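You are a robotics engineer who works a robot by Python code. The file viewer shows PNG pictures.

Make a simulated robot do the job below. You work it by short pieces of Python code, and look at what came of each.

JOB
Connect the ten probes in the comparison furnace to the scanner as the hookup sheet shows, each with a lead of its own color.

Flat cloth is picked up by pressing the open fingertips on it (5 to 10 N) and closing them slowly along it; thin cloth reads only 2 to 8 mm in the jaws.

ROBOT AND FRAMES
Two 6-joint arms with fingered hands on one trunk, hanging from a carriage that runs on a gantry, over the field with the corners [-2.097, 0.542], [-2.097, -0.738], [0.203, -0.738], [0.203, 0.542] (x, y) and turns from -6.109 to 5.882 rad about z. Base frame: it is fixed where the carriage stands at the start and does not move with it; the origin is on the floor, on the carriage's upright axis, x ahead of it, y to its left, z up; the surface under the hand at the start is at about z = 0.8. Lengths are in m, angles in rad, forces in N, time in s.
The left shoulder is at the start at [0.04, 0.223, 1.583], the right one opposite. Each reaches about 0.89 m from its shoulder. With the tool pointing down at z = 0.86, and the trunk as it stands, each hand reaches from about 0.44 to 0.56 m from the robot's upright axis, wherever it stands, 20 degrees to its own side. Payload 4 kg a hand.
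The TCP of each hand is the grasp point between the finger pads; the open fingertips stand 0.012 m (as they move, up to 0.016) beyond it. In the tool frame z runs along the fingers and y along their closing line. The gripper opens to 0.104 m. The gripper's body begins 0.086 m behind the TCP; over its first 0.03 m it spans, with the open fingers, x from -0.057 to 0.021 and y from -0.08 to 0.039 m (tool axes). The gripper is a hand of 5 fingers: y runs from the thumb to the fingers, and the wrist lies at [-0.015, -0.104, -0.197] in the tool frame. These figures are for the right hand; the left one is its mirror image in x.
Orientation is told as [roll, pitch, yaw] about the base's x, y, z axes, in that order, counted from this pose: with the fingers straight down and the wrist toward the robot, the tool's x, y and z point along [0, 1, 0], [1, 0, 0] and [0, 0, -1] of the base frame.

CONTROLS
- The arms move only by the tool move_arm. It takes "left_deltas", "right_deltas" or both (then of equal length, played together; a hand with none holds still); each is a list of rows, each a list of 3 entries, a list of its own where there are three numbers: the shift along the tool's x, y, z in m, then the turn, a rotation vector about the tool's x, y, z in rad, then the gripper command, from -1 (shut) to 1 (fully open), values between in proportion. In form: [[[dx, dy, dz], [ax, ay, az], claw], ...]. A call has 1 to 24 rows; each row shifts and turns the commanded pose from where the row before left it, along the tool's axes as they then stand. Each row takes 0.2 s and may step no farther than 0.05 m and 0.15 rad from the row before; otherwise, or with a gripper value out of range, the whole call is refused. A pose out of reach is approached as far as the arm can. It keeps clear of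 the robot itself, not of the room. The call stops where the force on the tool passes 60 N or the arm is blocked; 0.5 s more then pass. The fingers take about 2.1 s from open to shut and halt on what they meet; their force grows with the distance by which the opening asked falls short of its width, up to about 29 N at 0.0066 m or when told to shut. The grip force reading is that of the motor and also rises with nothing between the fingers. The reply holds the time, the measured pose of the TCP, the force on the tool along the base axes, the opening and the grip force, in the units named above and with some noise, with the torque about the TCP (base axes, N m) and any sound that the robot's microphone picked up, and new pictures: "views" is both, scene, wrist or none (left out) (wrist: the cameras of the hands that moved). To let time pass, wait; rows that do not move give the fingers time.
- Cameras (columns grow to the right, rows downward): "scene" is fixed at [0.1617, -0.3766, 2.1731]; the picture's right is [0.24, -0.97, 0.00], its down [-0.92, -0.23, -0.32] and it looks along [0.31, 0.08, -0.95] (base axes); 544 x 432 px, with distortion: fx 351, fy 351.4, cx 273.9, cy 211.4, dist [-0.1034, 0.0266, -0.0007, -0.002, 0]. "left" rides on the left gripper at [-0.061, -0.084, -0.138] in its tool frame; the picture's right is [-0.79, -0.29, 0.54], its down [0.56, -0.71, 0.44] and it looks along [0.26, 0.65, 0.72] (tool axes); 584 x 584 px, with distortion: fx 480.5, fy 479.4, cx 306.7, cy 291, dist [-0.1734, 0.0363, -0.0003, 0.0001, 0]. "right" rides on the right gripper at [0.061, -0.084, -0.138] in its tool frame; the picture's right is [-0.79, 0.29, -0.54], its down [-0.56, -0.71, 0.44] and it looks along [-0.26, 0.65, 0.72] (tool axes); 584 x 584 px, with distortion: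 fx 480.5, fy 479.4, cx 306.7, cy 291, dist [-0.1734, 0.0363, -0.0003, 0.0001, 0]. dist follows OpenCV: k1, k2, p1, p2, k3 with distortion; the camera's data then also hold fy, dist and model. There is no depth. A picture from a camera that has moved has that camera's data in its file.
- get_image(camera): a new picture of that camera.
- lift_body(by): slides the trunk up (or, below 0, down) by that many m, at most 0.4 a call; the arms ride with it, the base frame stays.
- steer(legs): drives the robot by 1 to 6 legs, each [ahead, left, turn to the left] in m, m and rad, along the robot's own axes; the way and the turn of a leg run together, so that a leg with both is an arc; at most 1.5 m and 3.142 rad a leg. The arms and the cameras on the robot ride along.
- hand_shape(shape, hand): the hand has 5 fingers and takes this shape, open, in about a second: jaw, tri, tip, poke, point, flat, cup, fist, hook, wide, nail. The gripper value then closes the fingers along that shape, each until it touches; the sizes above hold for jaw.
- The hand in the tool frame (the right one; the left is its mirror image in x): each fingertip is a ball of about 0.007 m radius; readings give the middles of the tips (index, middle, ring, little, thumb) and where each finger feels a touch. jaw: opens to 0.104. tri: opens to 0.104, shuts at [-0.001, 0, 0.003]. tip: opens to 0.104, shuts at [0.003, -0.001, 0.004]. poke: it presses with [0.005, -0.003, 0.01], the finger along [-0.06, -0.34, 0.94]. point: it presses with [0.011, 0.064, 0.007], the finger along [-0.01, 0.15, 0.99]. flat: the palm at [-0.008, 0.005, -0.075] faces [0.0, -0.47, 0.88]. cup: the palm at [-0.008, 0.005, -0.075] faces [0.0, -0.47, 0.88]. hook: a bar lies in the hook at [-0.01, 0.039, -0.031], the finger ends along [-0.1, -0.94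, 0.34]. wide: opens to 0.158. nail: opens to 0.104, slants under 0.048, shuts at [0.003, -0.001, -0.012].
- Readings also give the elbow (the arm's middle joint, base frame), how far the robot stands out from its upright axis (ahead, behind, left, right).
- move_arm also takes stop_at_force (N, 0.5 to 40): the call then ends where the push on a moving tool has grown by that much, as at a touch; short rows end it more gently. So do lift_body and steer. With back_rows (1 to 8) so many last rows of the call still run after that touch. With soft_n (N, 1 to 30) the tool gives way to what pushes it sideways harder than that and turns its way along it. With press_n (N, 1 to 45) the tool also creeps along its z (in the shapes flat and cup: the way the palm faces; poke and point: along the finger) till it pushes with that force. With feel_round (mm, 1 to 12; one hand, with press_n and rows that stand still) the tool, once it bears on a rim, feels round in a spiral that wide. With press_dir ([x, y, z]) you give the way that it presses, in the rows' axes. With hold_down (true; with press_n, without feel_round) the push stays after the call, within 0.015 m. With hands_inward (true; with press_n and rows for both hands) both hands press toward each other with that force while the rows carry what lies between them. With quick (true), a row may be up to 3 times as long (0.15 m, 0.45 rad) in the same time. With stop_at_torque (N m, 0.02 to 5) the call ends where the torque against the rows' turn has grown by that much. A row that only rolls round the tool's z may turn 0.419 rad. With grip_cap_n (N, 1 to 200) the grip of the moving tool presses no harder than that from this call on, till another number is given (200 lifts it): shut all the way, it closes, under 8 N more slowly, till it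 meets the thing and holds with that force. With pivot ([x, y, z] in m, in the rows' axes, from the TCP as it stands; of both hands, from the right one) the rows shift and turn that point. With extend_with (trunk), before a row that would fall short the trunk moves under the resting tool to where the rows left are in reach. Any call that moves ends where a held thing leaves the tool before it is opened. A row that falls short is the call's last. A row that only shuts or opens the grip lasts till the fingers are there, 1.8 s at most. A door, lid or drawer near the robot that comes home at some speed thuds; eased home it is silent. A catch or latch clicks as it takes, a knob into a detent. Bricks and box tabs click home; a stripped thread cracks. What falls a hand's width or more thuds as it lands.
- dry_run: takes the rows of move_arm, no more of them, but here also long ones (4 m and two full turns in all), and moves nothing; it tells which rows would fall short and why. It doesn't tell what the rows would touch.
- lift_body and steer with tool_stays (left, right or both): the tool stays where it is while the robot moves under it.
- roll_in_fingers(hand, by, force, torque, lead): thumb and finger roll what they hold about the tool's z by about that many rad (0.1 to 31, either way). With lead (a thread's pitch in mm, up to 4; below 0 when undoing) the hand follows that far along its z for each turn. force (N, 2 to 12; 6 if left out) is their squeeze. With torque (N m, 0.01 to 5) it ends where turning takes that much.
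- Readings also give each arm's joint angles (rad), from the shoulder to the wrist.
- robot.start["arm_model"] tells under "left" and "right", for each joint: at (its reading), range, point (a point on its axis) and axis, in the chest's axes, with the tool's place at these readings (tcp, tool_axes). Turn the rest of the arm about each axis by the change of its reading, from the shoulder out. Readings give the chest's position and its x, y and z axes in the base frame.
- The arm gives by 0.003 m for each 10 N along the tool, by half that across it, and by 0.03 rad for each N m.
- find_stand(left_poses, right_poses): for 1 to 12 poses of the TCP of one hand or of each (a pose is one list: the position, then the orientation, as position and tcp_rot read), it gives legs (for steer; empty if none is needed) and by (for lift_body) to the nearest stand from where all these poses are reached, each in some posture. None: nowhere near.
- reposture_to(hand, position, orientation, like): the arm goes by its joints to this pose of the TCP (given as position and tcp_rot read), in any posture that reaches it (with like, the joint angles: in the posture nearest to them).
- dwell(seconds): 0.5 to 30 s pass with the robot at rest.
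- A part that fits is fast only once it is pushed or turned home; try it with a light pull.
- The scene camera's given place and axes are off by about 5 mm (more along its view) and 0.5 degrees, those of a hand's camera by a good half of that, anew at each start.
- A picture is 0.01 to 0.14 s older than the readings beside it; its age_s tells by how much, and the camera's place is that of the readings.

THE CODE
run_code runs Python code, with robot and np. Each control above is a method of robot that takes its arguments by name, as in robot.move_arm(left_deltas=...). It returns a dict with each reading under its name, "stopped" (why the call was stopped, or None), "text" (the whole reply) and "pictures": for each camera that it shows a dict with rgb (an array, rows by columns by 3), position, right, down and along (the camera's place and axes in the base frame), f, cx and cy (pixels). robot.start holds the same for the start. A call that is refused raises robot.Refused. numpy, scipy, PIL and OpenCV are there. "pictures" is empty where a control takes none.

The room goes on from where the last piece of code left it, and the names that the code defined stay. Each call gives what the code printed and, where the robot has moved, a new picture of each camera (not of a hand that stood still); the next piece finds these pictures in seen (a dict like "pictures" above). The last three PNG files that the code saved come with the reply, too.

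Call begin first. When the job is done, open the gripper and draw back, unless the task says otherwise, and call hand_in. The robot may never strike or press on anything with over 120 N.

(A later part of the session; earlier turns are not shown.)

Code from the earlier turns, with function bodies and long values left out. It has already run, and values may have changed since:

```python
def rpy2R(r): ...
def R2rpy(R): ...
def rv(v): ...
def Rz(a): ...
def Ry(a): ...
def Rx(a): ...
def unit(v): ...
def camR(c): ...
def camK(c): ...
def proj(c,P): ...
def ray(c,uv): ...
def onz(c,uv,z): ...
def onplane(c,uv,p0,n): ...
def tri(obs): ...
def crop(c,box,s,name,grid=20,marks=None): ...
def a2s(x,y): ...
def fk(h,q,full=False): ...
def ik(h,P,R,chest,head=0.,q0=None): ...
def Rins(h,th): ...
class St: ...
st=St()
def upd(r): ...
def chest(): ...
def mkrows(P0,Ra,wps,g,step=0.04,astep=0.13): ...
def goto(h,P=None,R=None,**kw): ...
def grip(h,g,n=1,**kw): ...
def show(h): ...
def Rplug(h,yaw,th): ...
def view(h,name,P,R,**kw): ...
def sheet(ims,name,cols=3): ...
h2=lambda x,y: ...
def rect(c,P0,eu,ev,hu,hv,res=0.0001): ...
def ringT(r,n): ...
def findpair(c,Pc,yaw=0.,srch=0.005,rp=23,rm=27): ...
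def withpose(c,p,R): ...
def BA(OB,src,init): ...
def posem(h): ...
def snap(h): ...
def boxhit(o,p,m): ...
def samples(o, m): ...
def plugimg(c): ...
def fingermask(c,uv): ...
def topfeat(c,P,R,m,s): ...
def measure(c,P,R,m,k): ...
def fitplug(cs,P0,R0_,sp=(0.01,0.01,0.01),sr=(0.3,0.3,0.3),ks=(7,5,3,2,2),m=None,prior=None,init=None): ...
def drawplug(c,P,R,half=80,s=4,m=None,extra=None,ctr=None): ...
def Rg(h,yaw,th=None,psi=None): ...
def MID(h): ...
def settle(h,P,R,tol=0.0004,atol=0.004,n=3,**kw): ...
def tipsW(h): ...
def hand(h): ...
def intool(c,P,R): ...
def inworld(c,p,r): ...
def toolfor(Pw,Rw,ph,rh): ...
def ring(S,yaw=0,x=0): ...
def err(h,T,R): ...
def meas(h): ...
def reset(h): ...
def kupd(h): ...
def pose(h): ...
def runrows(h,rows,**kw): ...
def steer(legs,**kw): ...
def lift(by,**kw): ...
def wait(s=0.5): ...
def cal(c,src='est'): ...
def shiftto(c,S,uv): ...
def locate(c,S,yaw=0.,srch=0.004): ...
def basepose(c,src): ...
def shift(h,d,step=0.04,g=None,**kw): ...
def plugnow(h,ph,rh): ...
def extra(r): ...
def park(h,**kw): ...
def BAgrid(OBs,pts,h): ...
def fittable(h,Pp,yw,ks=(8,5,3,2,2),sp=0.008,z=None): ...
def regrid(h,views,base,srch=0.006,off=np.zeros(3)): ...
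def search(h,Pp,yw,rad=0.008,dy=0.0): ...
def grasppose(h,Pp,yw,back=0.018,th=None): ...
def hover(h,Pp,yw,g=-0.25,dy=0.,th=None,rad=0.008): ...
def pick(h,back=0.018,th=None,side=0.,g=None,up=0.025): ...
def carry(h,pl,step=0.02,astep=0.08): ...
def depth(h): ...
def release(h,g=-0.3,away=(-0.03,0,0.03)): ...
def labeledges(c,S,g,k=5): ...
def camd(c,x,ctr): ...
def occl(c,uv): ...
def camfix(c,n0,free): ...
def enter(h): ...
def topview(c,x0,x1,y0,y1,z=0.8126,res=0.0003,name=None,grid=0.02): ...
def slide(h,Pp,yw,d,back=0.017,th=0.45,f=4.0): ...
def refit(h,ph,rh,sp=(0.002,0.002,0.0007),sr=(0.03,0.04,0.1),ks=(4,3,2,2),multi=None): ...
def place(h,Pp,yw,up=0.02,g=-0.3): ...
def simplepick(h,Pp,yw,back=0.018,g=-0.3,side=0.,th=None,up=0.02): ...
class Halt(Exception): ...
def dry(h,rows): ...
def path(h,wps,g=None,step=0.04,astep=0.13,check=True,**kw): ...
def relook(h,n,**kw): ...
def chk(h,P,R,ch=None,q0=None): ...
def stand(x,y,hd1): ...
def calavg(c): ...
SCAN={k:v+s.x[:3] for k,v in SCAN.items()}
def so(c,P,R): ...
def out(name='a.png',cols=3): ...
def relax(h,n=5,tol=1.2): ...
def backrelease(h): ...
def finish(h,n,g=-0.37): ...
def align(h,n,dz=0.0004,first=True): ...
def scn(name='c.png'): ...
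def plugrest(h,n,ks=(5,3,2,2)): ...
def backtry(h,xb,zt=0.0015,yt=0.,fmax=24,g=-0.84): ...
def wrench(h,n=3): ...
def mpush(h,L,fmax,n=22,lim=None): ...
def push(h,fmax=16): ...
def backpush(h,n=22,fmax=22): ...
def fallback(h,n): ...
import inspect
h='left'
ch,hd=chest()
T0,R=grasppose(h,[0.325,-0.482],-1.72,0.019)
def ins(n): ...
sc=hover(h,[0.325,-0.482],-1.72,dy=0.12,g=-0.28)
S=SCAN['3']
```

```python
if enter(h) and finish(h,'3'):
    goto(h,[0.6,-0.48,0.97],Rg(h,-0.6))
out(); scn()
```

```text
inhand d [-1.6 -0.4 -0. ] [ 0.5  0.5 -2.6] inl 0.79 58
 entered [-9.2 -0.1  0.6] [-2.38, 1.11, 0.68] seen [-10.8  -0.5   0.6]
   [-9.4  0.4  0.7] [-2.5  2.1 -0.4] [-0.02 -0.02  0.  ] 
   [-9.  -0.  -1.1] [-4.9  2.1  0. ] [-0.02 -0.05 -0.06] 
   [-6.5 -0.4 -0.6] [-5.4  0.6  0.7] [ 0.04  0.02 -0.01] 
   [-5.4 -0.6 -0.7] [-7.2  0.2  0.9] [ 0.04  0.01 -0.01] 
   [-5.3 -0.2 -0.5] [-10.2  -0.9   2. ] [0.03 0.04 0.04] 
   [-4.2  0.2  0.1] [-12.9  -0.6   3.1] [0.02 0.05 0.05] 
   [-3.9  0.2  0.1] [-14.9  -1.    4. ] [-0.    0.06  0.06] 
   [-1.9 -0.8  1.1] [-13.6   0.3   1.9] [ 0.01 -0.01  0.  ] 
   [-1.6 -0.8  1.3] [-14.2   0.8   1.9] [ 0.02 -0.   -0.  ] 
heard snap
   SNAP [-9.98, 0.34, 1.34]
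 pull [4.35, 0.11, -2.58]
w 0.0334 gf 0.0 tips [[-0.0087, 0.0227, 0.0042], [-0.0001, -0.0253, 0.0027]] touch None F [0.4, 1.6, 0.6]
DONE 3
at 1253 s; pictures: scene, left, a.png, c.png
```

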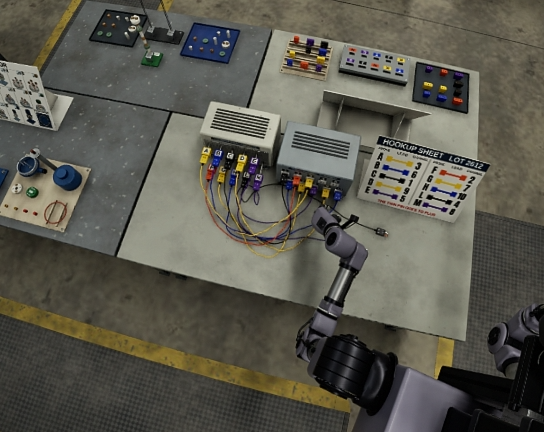

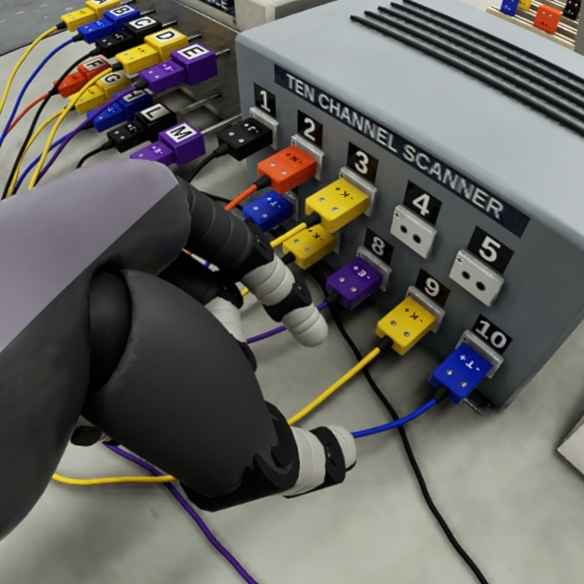

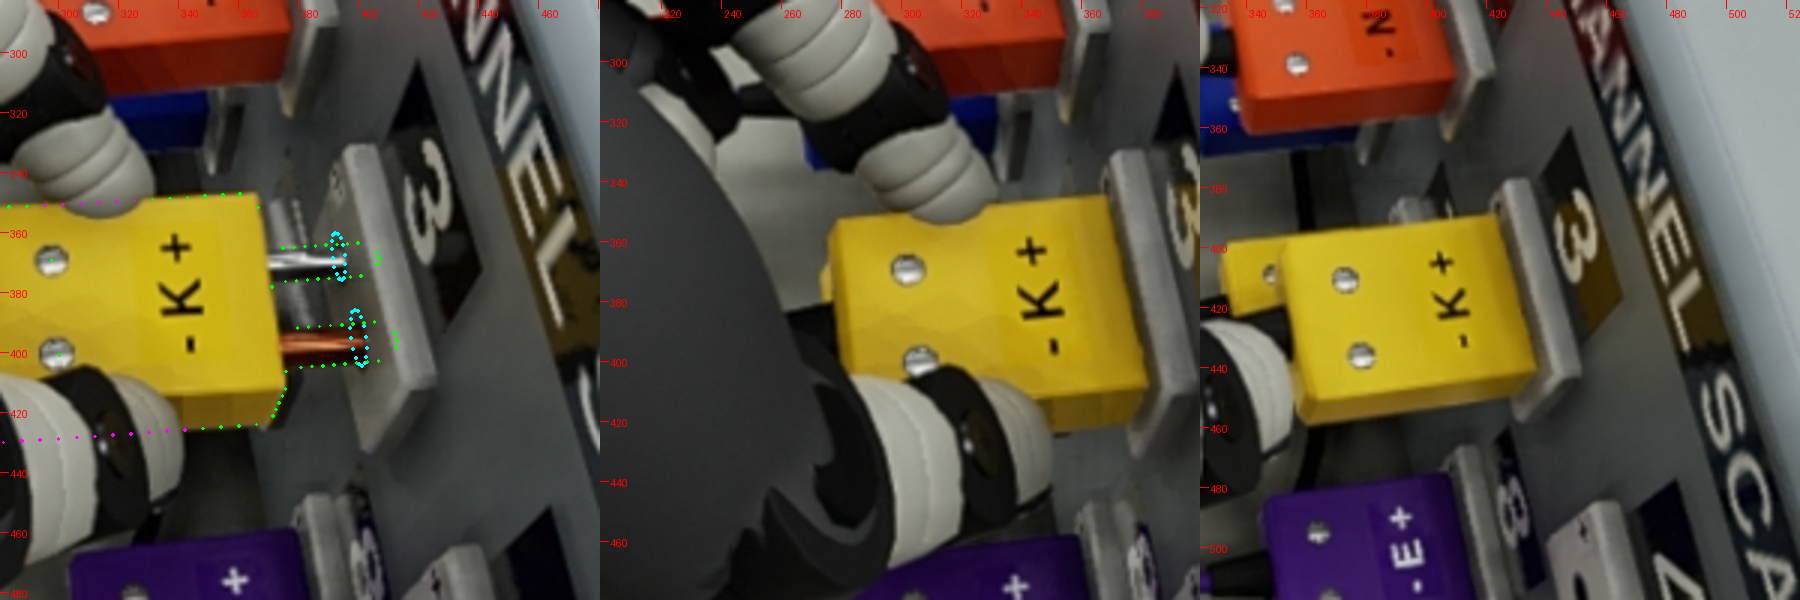

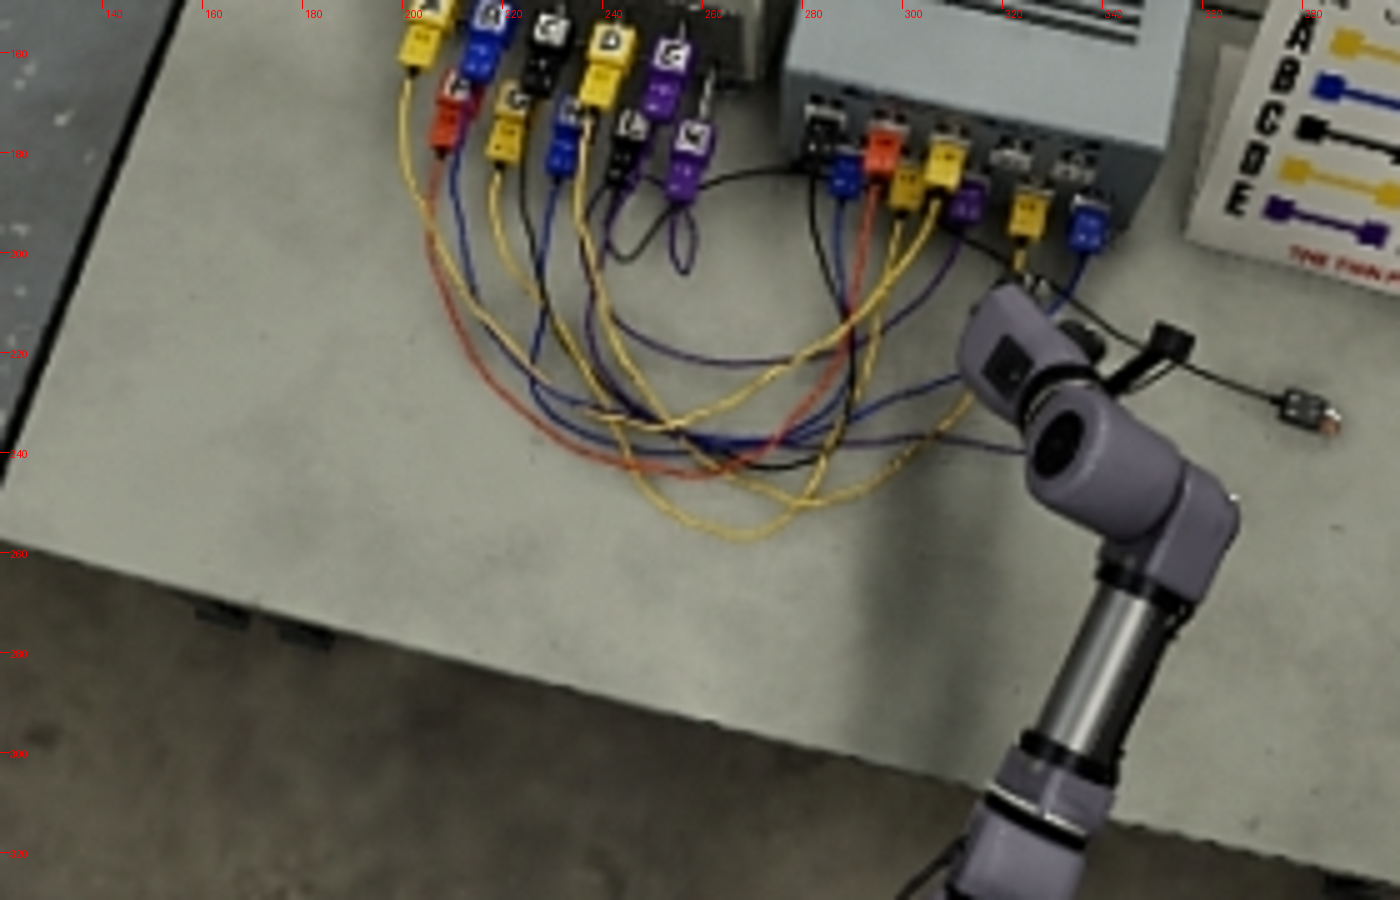

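```python
ch,hd=chest()
T0,R=grasppose(h,[0.623,-0.719],-1.69,0.019)
for dx,dy,dz,dh in [(0,0,0,0),(0,0,-0.03,-0.13),(0,0,0,-0.13),(0,0,-0.03,-0.2)]:
    cc=list(ch+[dx,dy,dz])+[hd+dh]
    res=[chk(h,T0,R,cc)[:2],chk(h,T0+[-0.012,0.012,0.065],R,cc)[:2],chk(h,*ins('4'),cc)[:2],chk(h,ins('4')[0]+[-0.07,0,0.025],ins('4')[1],cc)[:2],chk(h,*ins('5'),cc)[:2],chk(h,ins('5')[0]+[-0.07,0,0.025],ins('5')[1],cc)[:2]]
    print((dx,dy,dz,dh),res)
goto(h,[0.56,-0.52,1.0],Rg(h,-0.8))
stand(0.04,-0.733,-0.34); lift(-0.02); print(pose(h)[0])
```

```text
(0, 0, 0, 0) [(0.0, 0.35), (0.0, 0.36), (0.0, 0.48), (0.0, 0.46), (0.0, 0.39), (0.0, 0.36)]
(0, 0, -0.03, -0.13) [(0.0, 0.46), (0.0, 0.49), (0.0, 0.62), (0.0, 0.54), (0.0, 0.52), (0.0, 0.49)]
(0, 0, 0, -0.13) [(0.0, 0.46), (0.0, 0.49), (0.0, 0.6), (0.0, 0.61), (0.0, 0.52), (0.0, 0.49)]
(0, 0, -0.03, -0.2) [(0.0, 0.53), (0.0, 0.58), (0.0, 0.62), (0.0, 0.49), (0.0, 0.6), (0.0, 0.48)]
stand [ 0.0387 -0.7315  1.4284] -0.341 []
[ 0.5856 -0.5951  0.9789]
at 1256 s; pictures: scene, right, left
```

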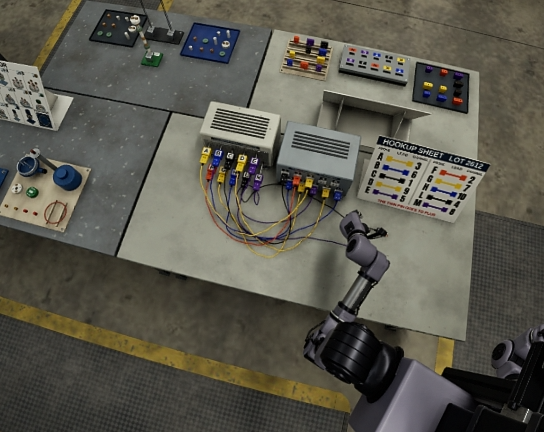

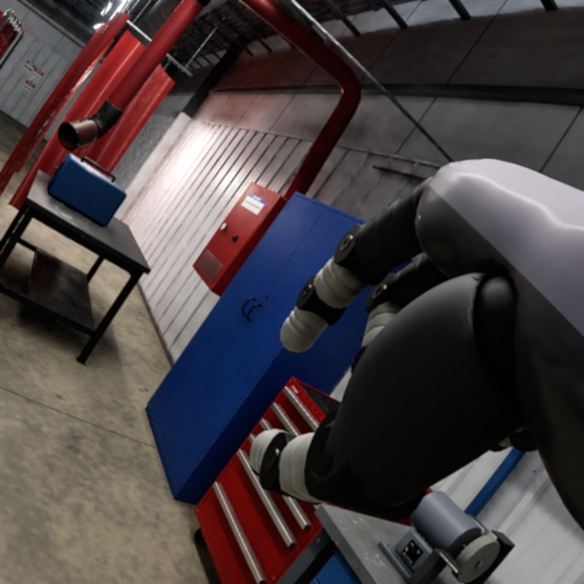

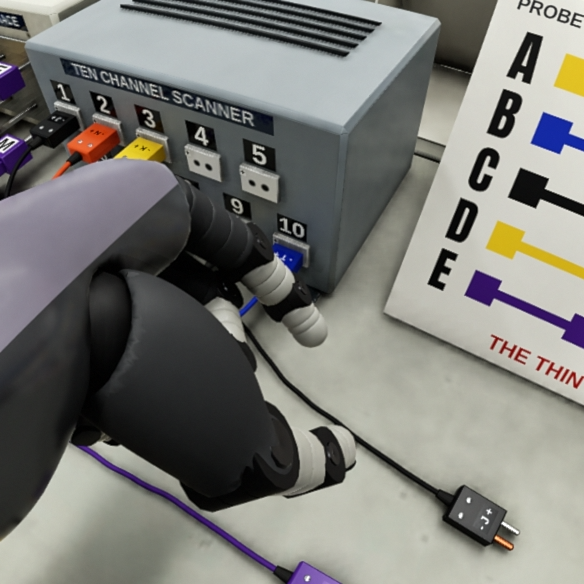

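```python
goto(h,[0.61,-0.68,0.90],Rg(h,-1.6))
sc=hover(h,[0.623,-0.719],-1.69,dy=0.12,g=-0.28); print(sc, st.plug)
S=SCAN['4']
if sc>70 and pick(h,back=0.019,up=0.03) and st.inl>0.7:
    carry(h,[([0.61,-0.68,0.88],-1.55),([0.60,-0.60,0.93],-1.05),([0.61,-0.52,0.95],-0.5)])
    print(st.r['left_ft_force'])
out(); scn()
```

```text
search [ 0.6237 -0.7198  0.8063] -1.697 score 96 inl 0.94 2
96.0 (array([ 0.6237, -0.7198,  0.8063]), np.float64(-1.697452633078889))
 table fit [ 0.6233 -0.7194  0.8063] [ 0.    -0.    -1.691] inl 0.87 63 2
STOPPED: stopped in row 7 (left hand): the force on the tool changed by as much as was asked; the commanded pose now lies on the row's line, as far along as the tool got
 tips z [0.8097 0.8115] [[-0.0034, 0.0257, 0.0119], None, None, None, None]
 tcp z 0.8108 free z 0.8069
 inhand d [-2.1 -1.6 -0. ] [ 0.6  0.1 -8.2] inl 0.95 59
w 0.018 gf 29.2 tips [[-0.0076, 0.0155, 0.004], [0.002, -0.0159, 0.0019]] touch [[-0.0058, 0.0127, 0.0038], None, None, None, [0.0008, -0.0124, 0.0023]] F [0.3, 0.2, -1.1]
 inhand d [0.4 0.7 0. ] [0.5 0.6 1.3] inl 1.00 59
[0.5, 0.0, 0.8]
at 1273 s; pictures: scene, left, a.png, c.png
```

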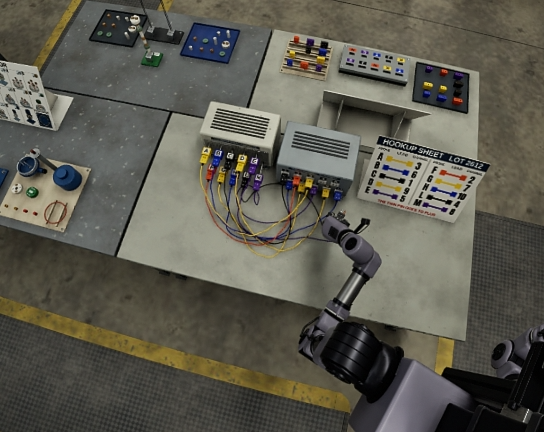

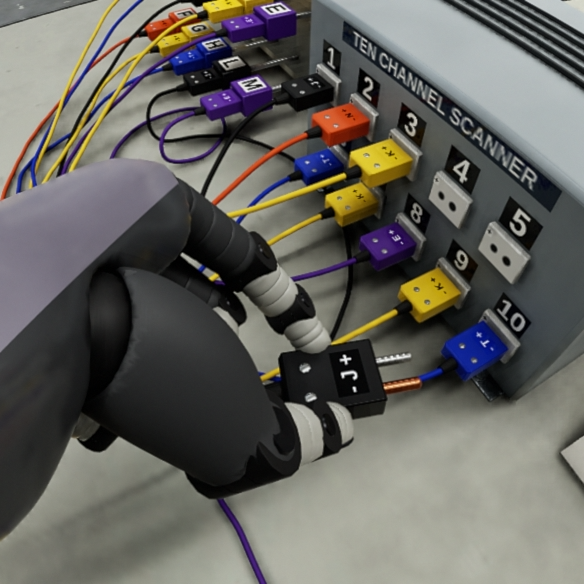

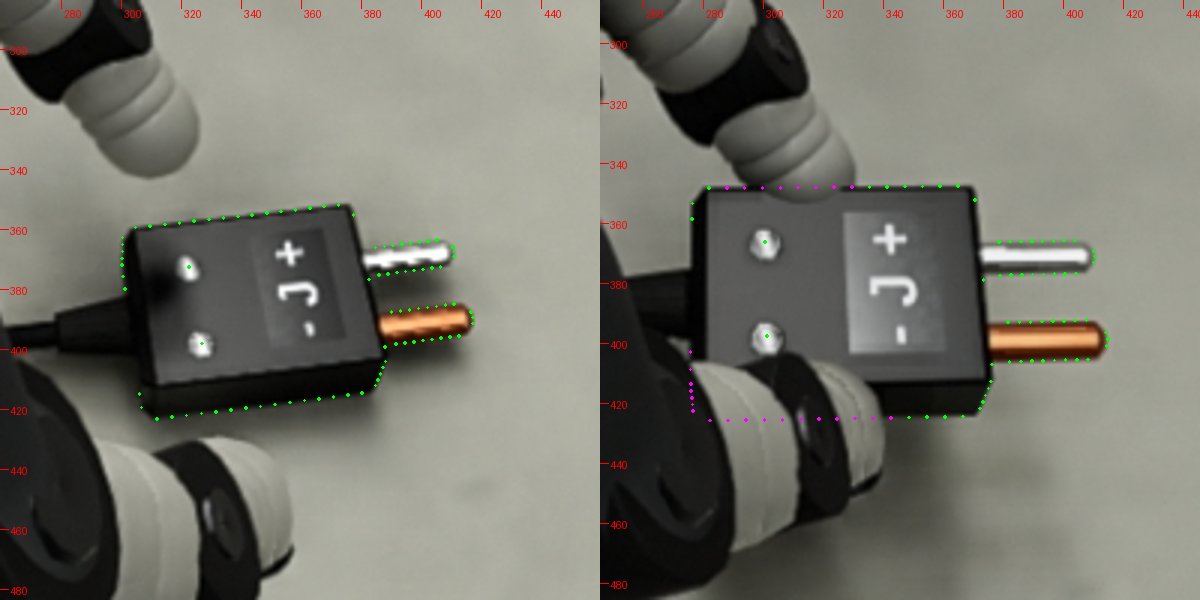

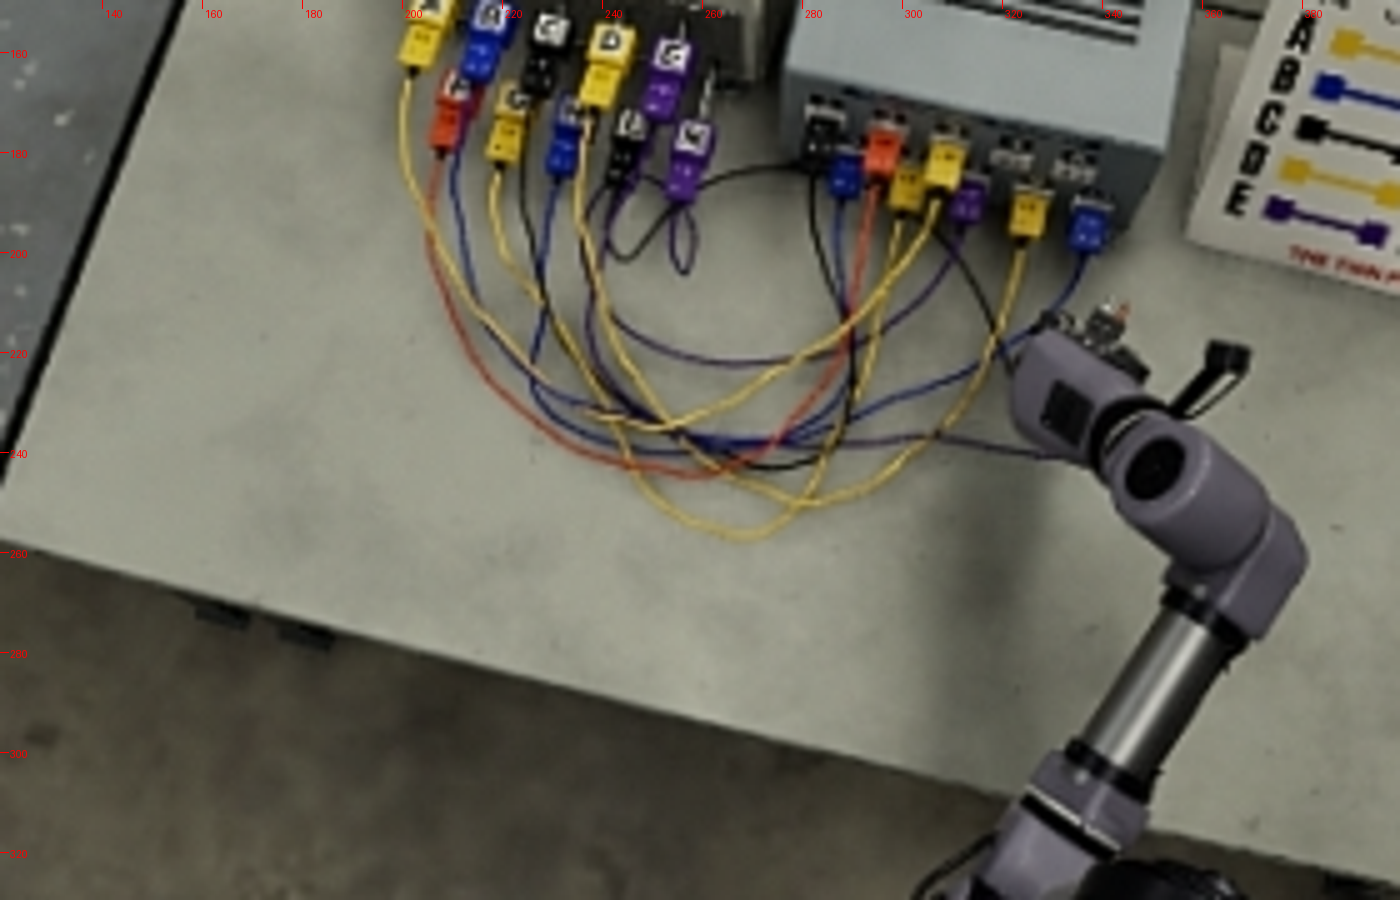

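```python
carry(h,[([0.635,-0.46,0.945],-0.15),(S+[-0.07,0,0.025],0)])
print(st.r['left_ft_force'])
align(h,'4'); print(st.r['left_ft_force'])
out(); scn()
```

```text
[0.0, -0.4, -0.1]
 inhand [1.3 2.2 0.3] [ 0.1 -0.6  6.4] inl 0.67 49 camfix [-0.5 -0.1  1.5] [-0.   0.   0.1] labels 0 holes 4 med 0.09
 inhand [1.3 2.2 0. ] [-0.  -0.1  6.5] inl 0.67 52 camfix [-1.  -0.6  0.7] [-0.1 -0.   0.2] labels 0 holes 4 med 0.12
   tip to hole [8.1 0.4 1.3] [-0.1  0.5  0.3]
 inhand [1.3 2.2 0. ] [ 0.  -0.1  6.5] inl 0.66 53 camfix [-0.2  0.1  1.1] [-0.1  0.   0.1] labels 0 holes 4 med 0.04
   tip to hole [ 7.3 -0.6 -0.1] [-0.1  0.5  0.3]
 inhand [ 0.3 -0.2  0. ] [0.  0.1 1.3] inl 0.53 38 camfix [-0.3  0.3  1.3] [-0.   0.   0.1] labels 0 holes 4 med 0.08
   tip to hole [ 8.7  3.  -0.2] [-0.1  0.7 -4.9]
 inhand [1.3 1.8 0.3] [-0.1 -0.5  5.6] inl 0.63 63 camfix [ 0.  -0.8  1. ] [-0.1 -0.  -0.1] labels 0 holes 4 med 0.10
   tip to hole [ 5.4 -1.7 -0.1] [-0.1 -0.6  4.3]
 inhand [1.3 2.  0. ] [-0.  -0.1  5.9] inl 0.65 54 camfix [-0.5 -0.6  0.6] [-0.1  0.  -0. ] labels 0 holes 4 med 0.05
   tip to hole [ 7.5 -0.3  1. ] [0.1 0.4 0.3]
[-0.6, -0.2, 0.2]
at 1283 s; pictures: scene, left, a.png, c.png
```

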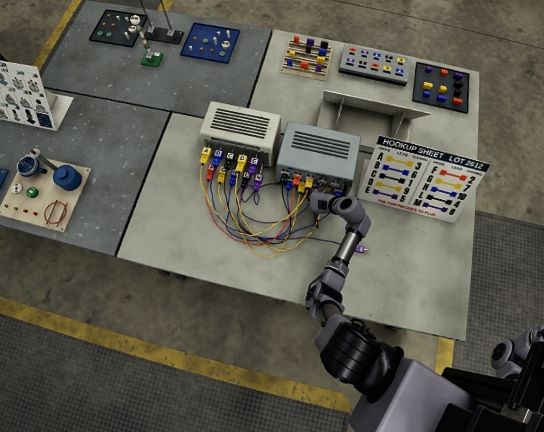

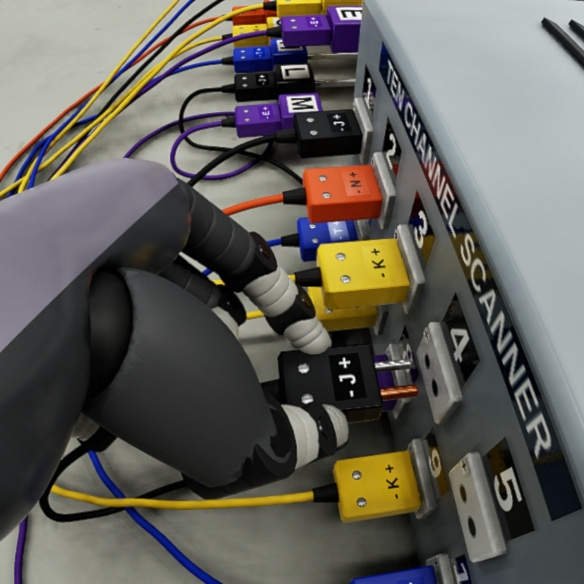

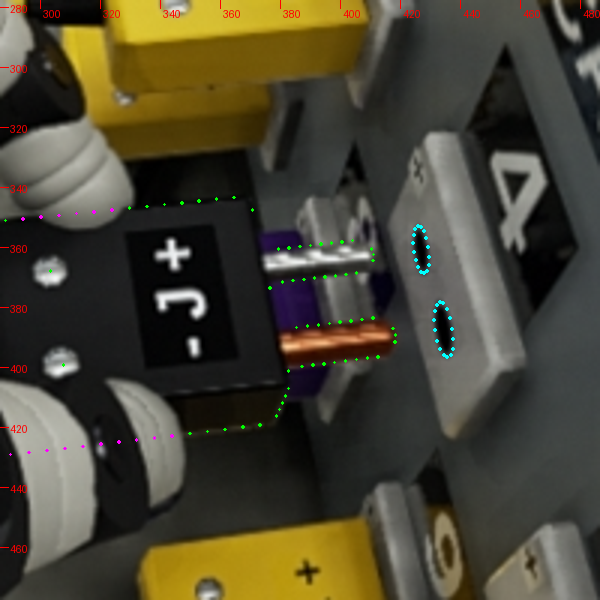

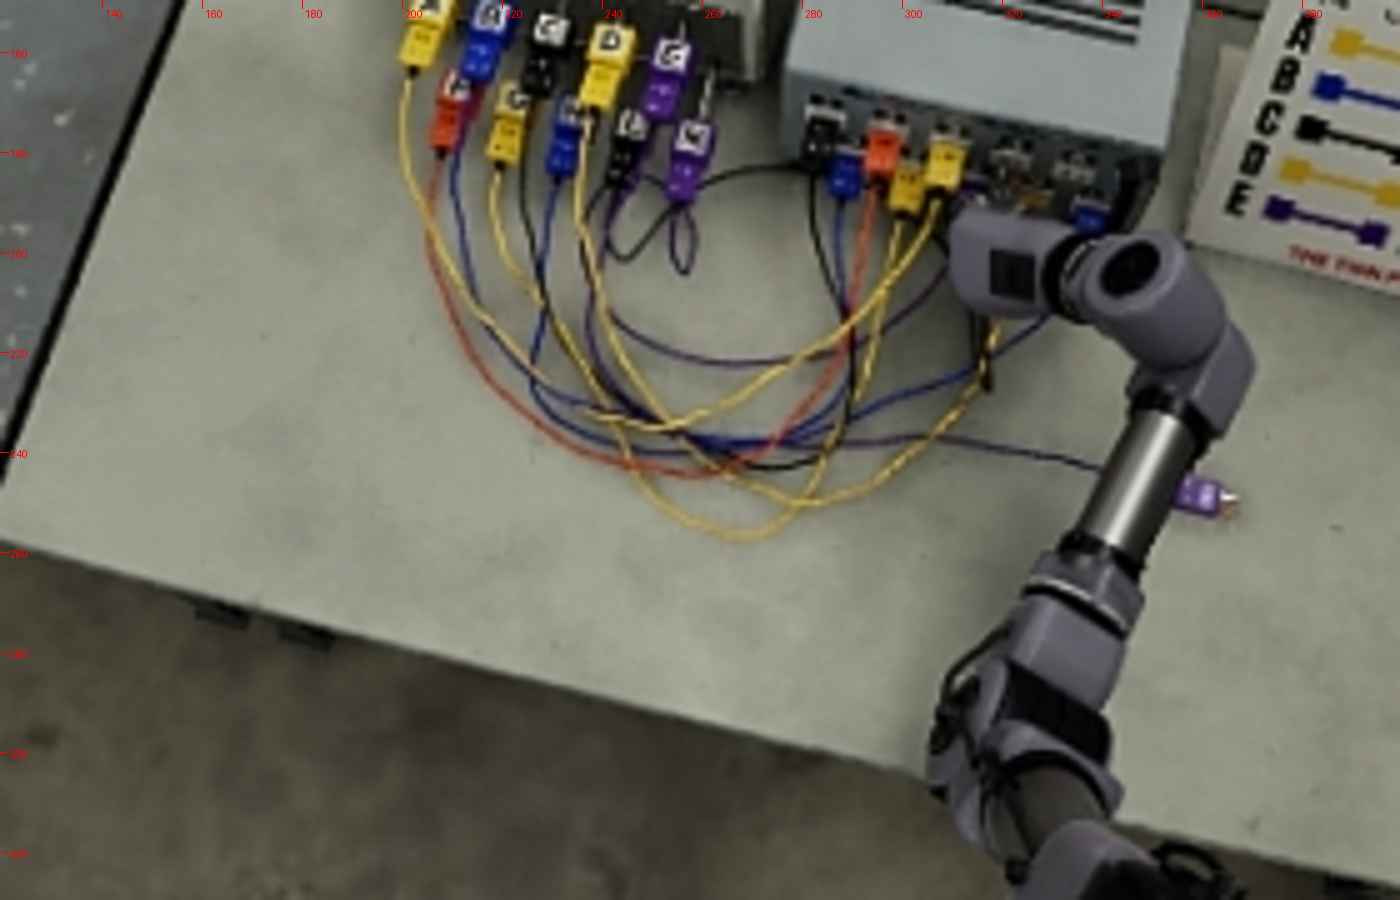

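```python
st.ph0,st.rh0=st.ph.copy(),st.rh.copy()
shift(h,[0,-0.0002,0.0008])
align(h,'4',first=False)
out('b.png')
```

```text
inhand [ 0. -0.  0.] [-0.  -0.   0.1] inl 0.58 52 camfix [-0.5 -0.2  0.7] [-0.1  0.  -0. ] labels 0 holes 4 med 0.06
   tip to hole [ 7.5 -0.4  0.4] [0.2 0.5 0.4]
at 1284 s; pictures: scene, b.png
```

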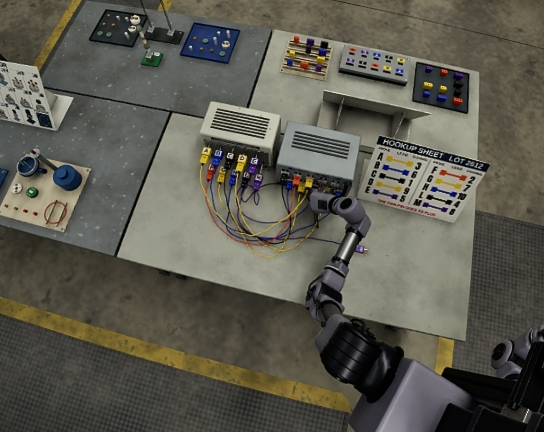

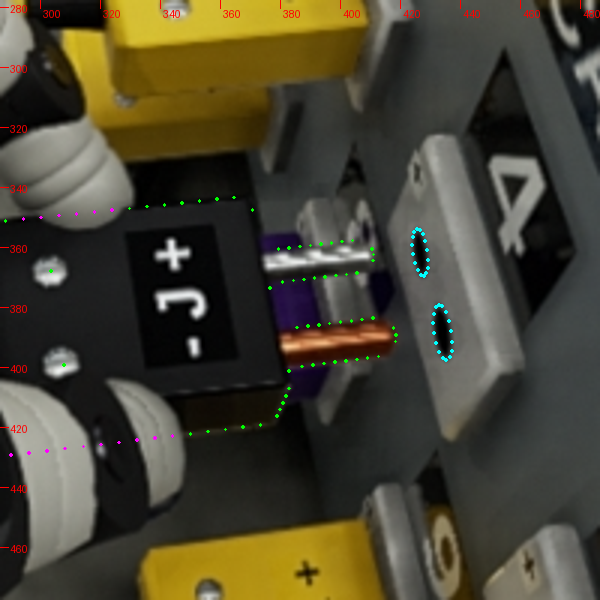

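```python
if enter(h) and finish(h,'4'):
    goto(h,[0.6,-0.53,0.98],Rg(h,-0.6))
out(); scn()
```

```text
inhand d [-0.5 -0.3 -0.1] [ 0.3  1.1 -0.8] inl 0.69 59
 entered [-9.4  0.5  0.4] [-2.37, 0.34, -0.55] seen [-9.9  0.2  0.2]
   [-9.8  1.3  1.1] [-1.8  0.7 -0.3] [-0.04 -0.01  0.02] 
   [-9.2  0.9  0. ] [-3.8  1.5  0.2] [-0.03  0.02 -0.  ] 
   [-6.1  0.4  1.2] [-3.4  1.  -0.2] [-0.01 -0.   -0.01] 
   [-6.4 -0.2  0.6] [-5.   0.6  0. ] [ 0.   -0.03 -0.01] 
   [-4.6  0.6  0.2] [-7.7  0.   0.7] [ 0.04 -0.03  0.03] 
   [-4.3  0.9 -1.1] [-9.7  1.   1.4] [-0.02  0.03 -0.  ] 
   [-3.7 -0.1 -0.7] [-12.2   0.9   2. ] [ 0.01  0.02 -0.01] 
heard snap
   SNAP [-9.01, 0.01, 2.14]
 pull [2.02, 0.81, -2.05]
w 0.0362 gf 0.1 tips [[-0.0081, 0.0232, 0.0041], [0.0, -0.0247, 0.0037]] touch None F [0.4, -0.1, -0.2]
DONE 4
at 1308 s; pictures: scene, left, a.png, c.png
```

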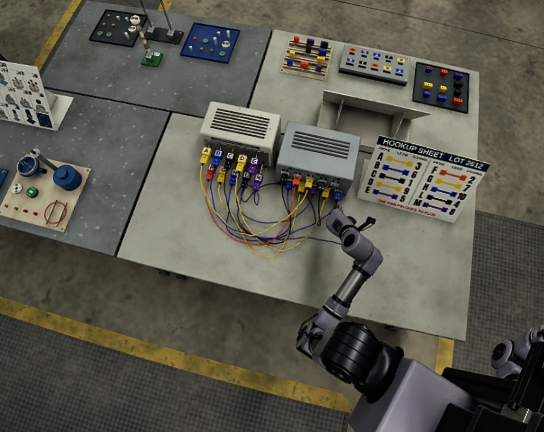

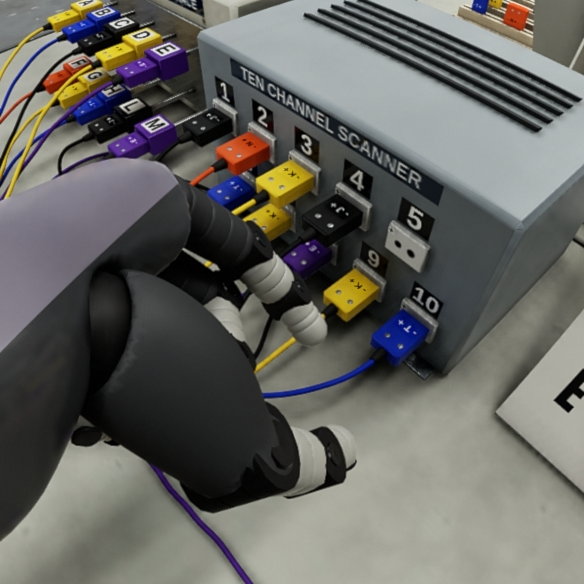

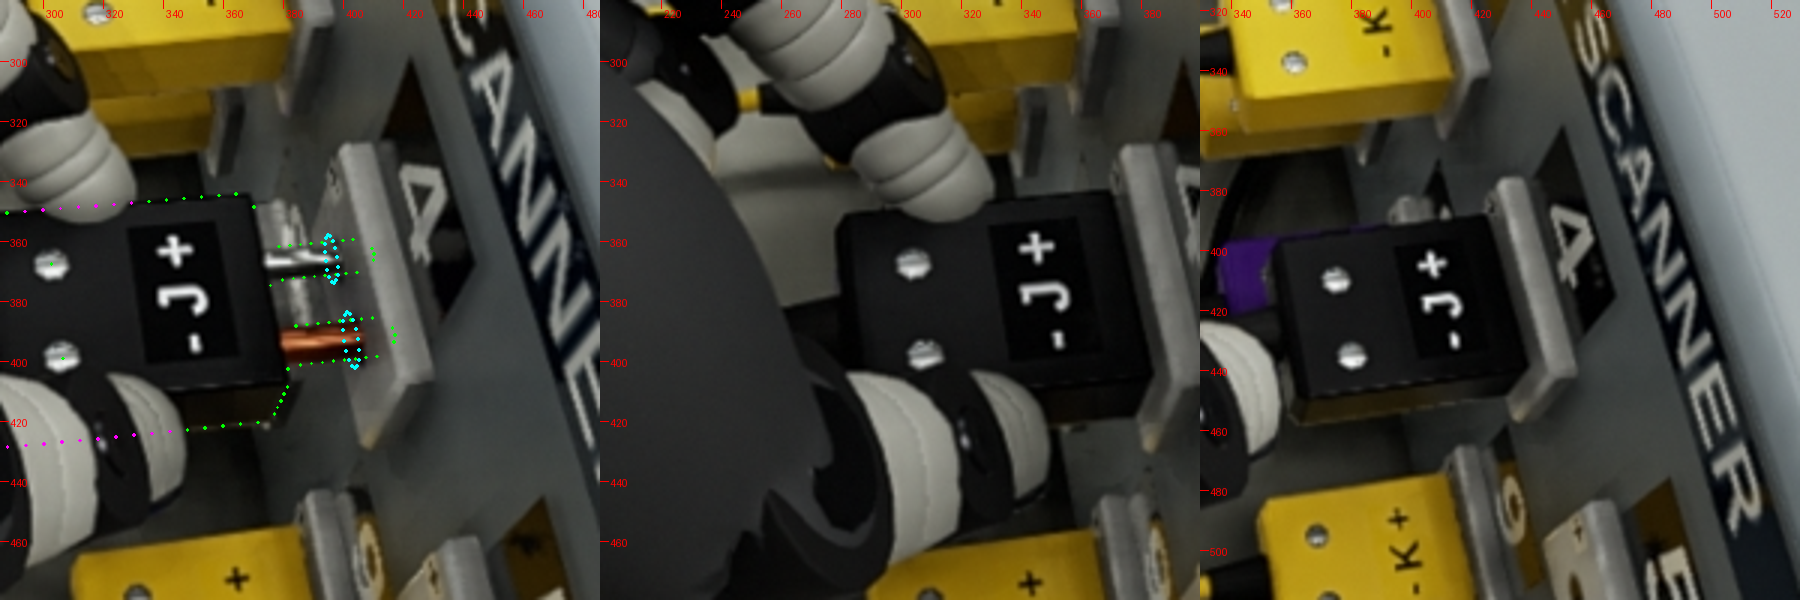

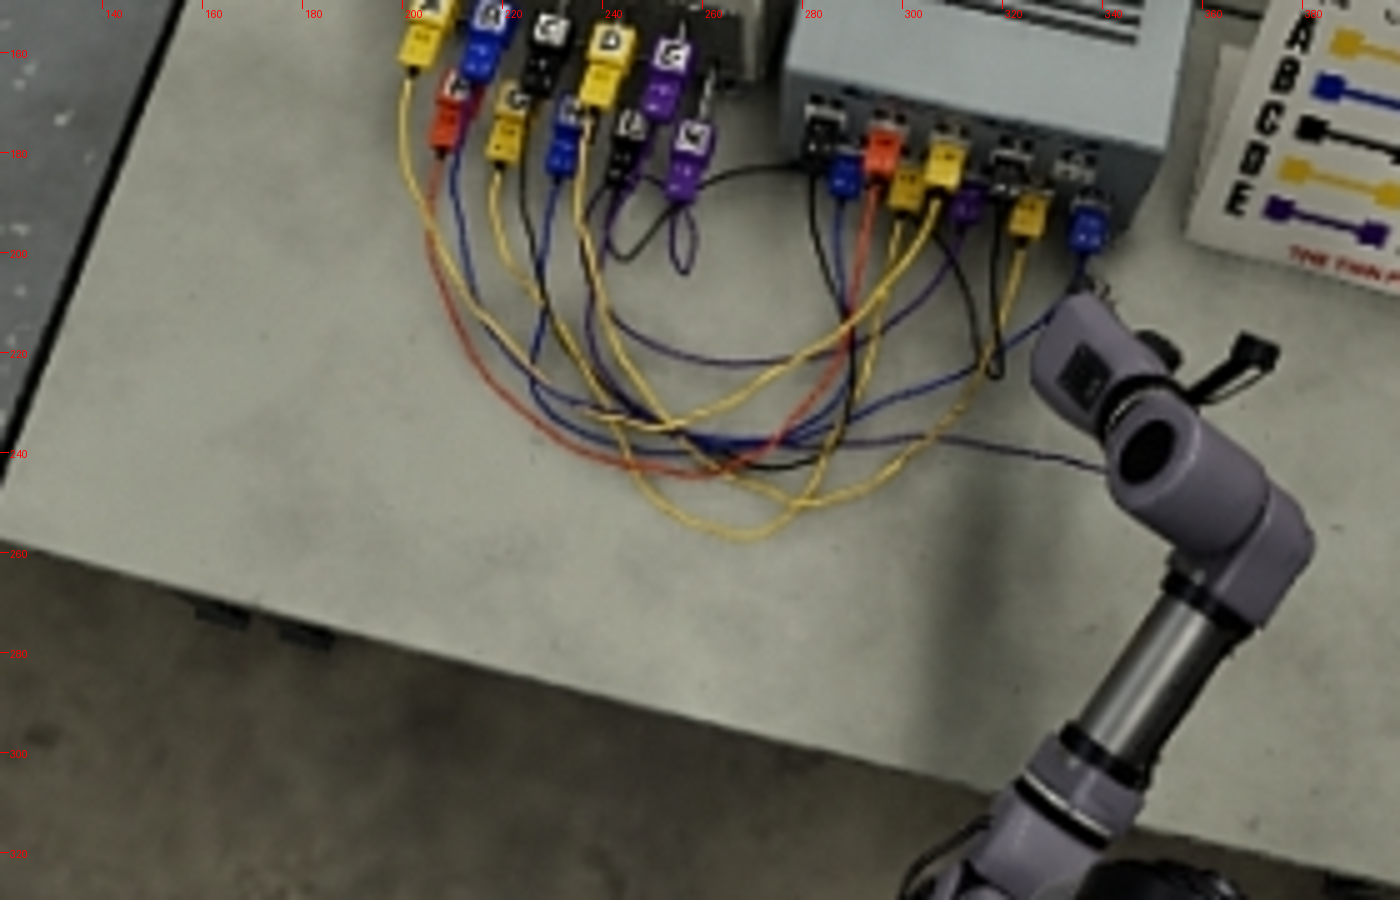

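```python
goto(h,[0.54,-0.61,0.90],Rg(h,-1.55))
sc=hover(h,[0.536,-0.647],-1.6,dy=0.12,g=-0.28); print(sc, st.plug)
S=SCAN['5']
if sc>70 and pick(h,back=0.019,up=0.03) and st.inl>0.7:
    carry(h,[([0.55,-0.62,0.88],-1.45),([0.58,-0.56,0.93],-0.9),([0.62,-0.51,0.945],-0.35)])
    print(st.r['left_ft_force'])
    carry(h,[(S+[-0.07,0,0.025],0)])
    print(st.r['left_ft_force'])
    align(h,'5')
out(); scn()
```

```text
search [ 0.5354 -0.6474  0.8064] -1.608 score 88 inl 0.89 2
88.0 (array([ 0.5354, -0.6474,  0.8064]), np.float64(-1.6077120265174543))
 table fit [ 0.5353 -0.6476  0.8064] [ 0.    -0.    -1.604] inl 0.88 64 2
STOPPED: stopped in row 7 (left hand): the force on the tool changed by as much as was asked; the commanded pose now lies on the row's line, as far along as the tool got
 tips z [0.8087 0.8109] [[-0.0036, 0.027, 0.0123], None, None, None, None]
 tcp z 0.8109 free z 0.8071
 inhand d [-1.  -1.1  0.1] [ 0.5  0.4 -1.7] inl 0.91 64
w 0.023 gf 13.2 tips [[-0.0076, 0.0152, 0.0035], [0.0004, -0.0188, 0.0025]] touch [[-0.0065, 0.0113, 0.0046], None, None, None, [-0.0002, -0.014, 0.0018]] F [0.0, 0.8, -0.3]
 inhand d [0.1 0.2 0.2] [0.5 0.1 0.1] inl 0.98 66
[0.7, 0.3, -0.6]
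[-0.4, 0.1, 0.0]
 inhand [0.1 0.4 0.1] [0.1 0.1 0.7] inl 0.82 65 camfix [-0.1  0.7  0.9] [0.1 0.  0. ] labels 0 holes 2 med 0.09
 inhand [0.  0.4 0.1] [0.1 0.1 0.8] inl 0.82 61 camfix [-0.9  0.6  0.5] [ 0.1 -0.   0. ] labels 0 holes 2 med 0.09
   tip to hole [ 7.8 -0.5  0.1] [0.  0.1 0.1]
at 1329 s; pictures: scene, left, a.png, c.png
```

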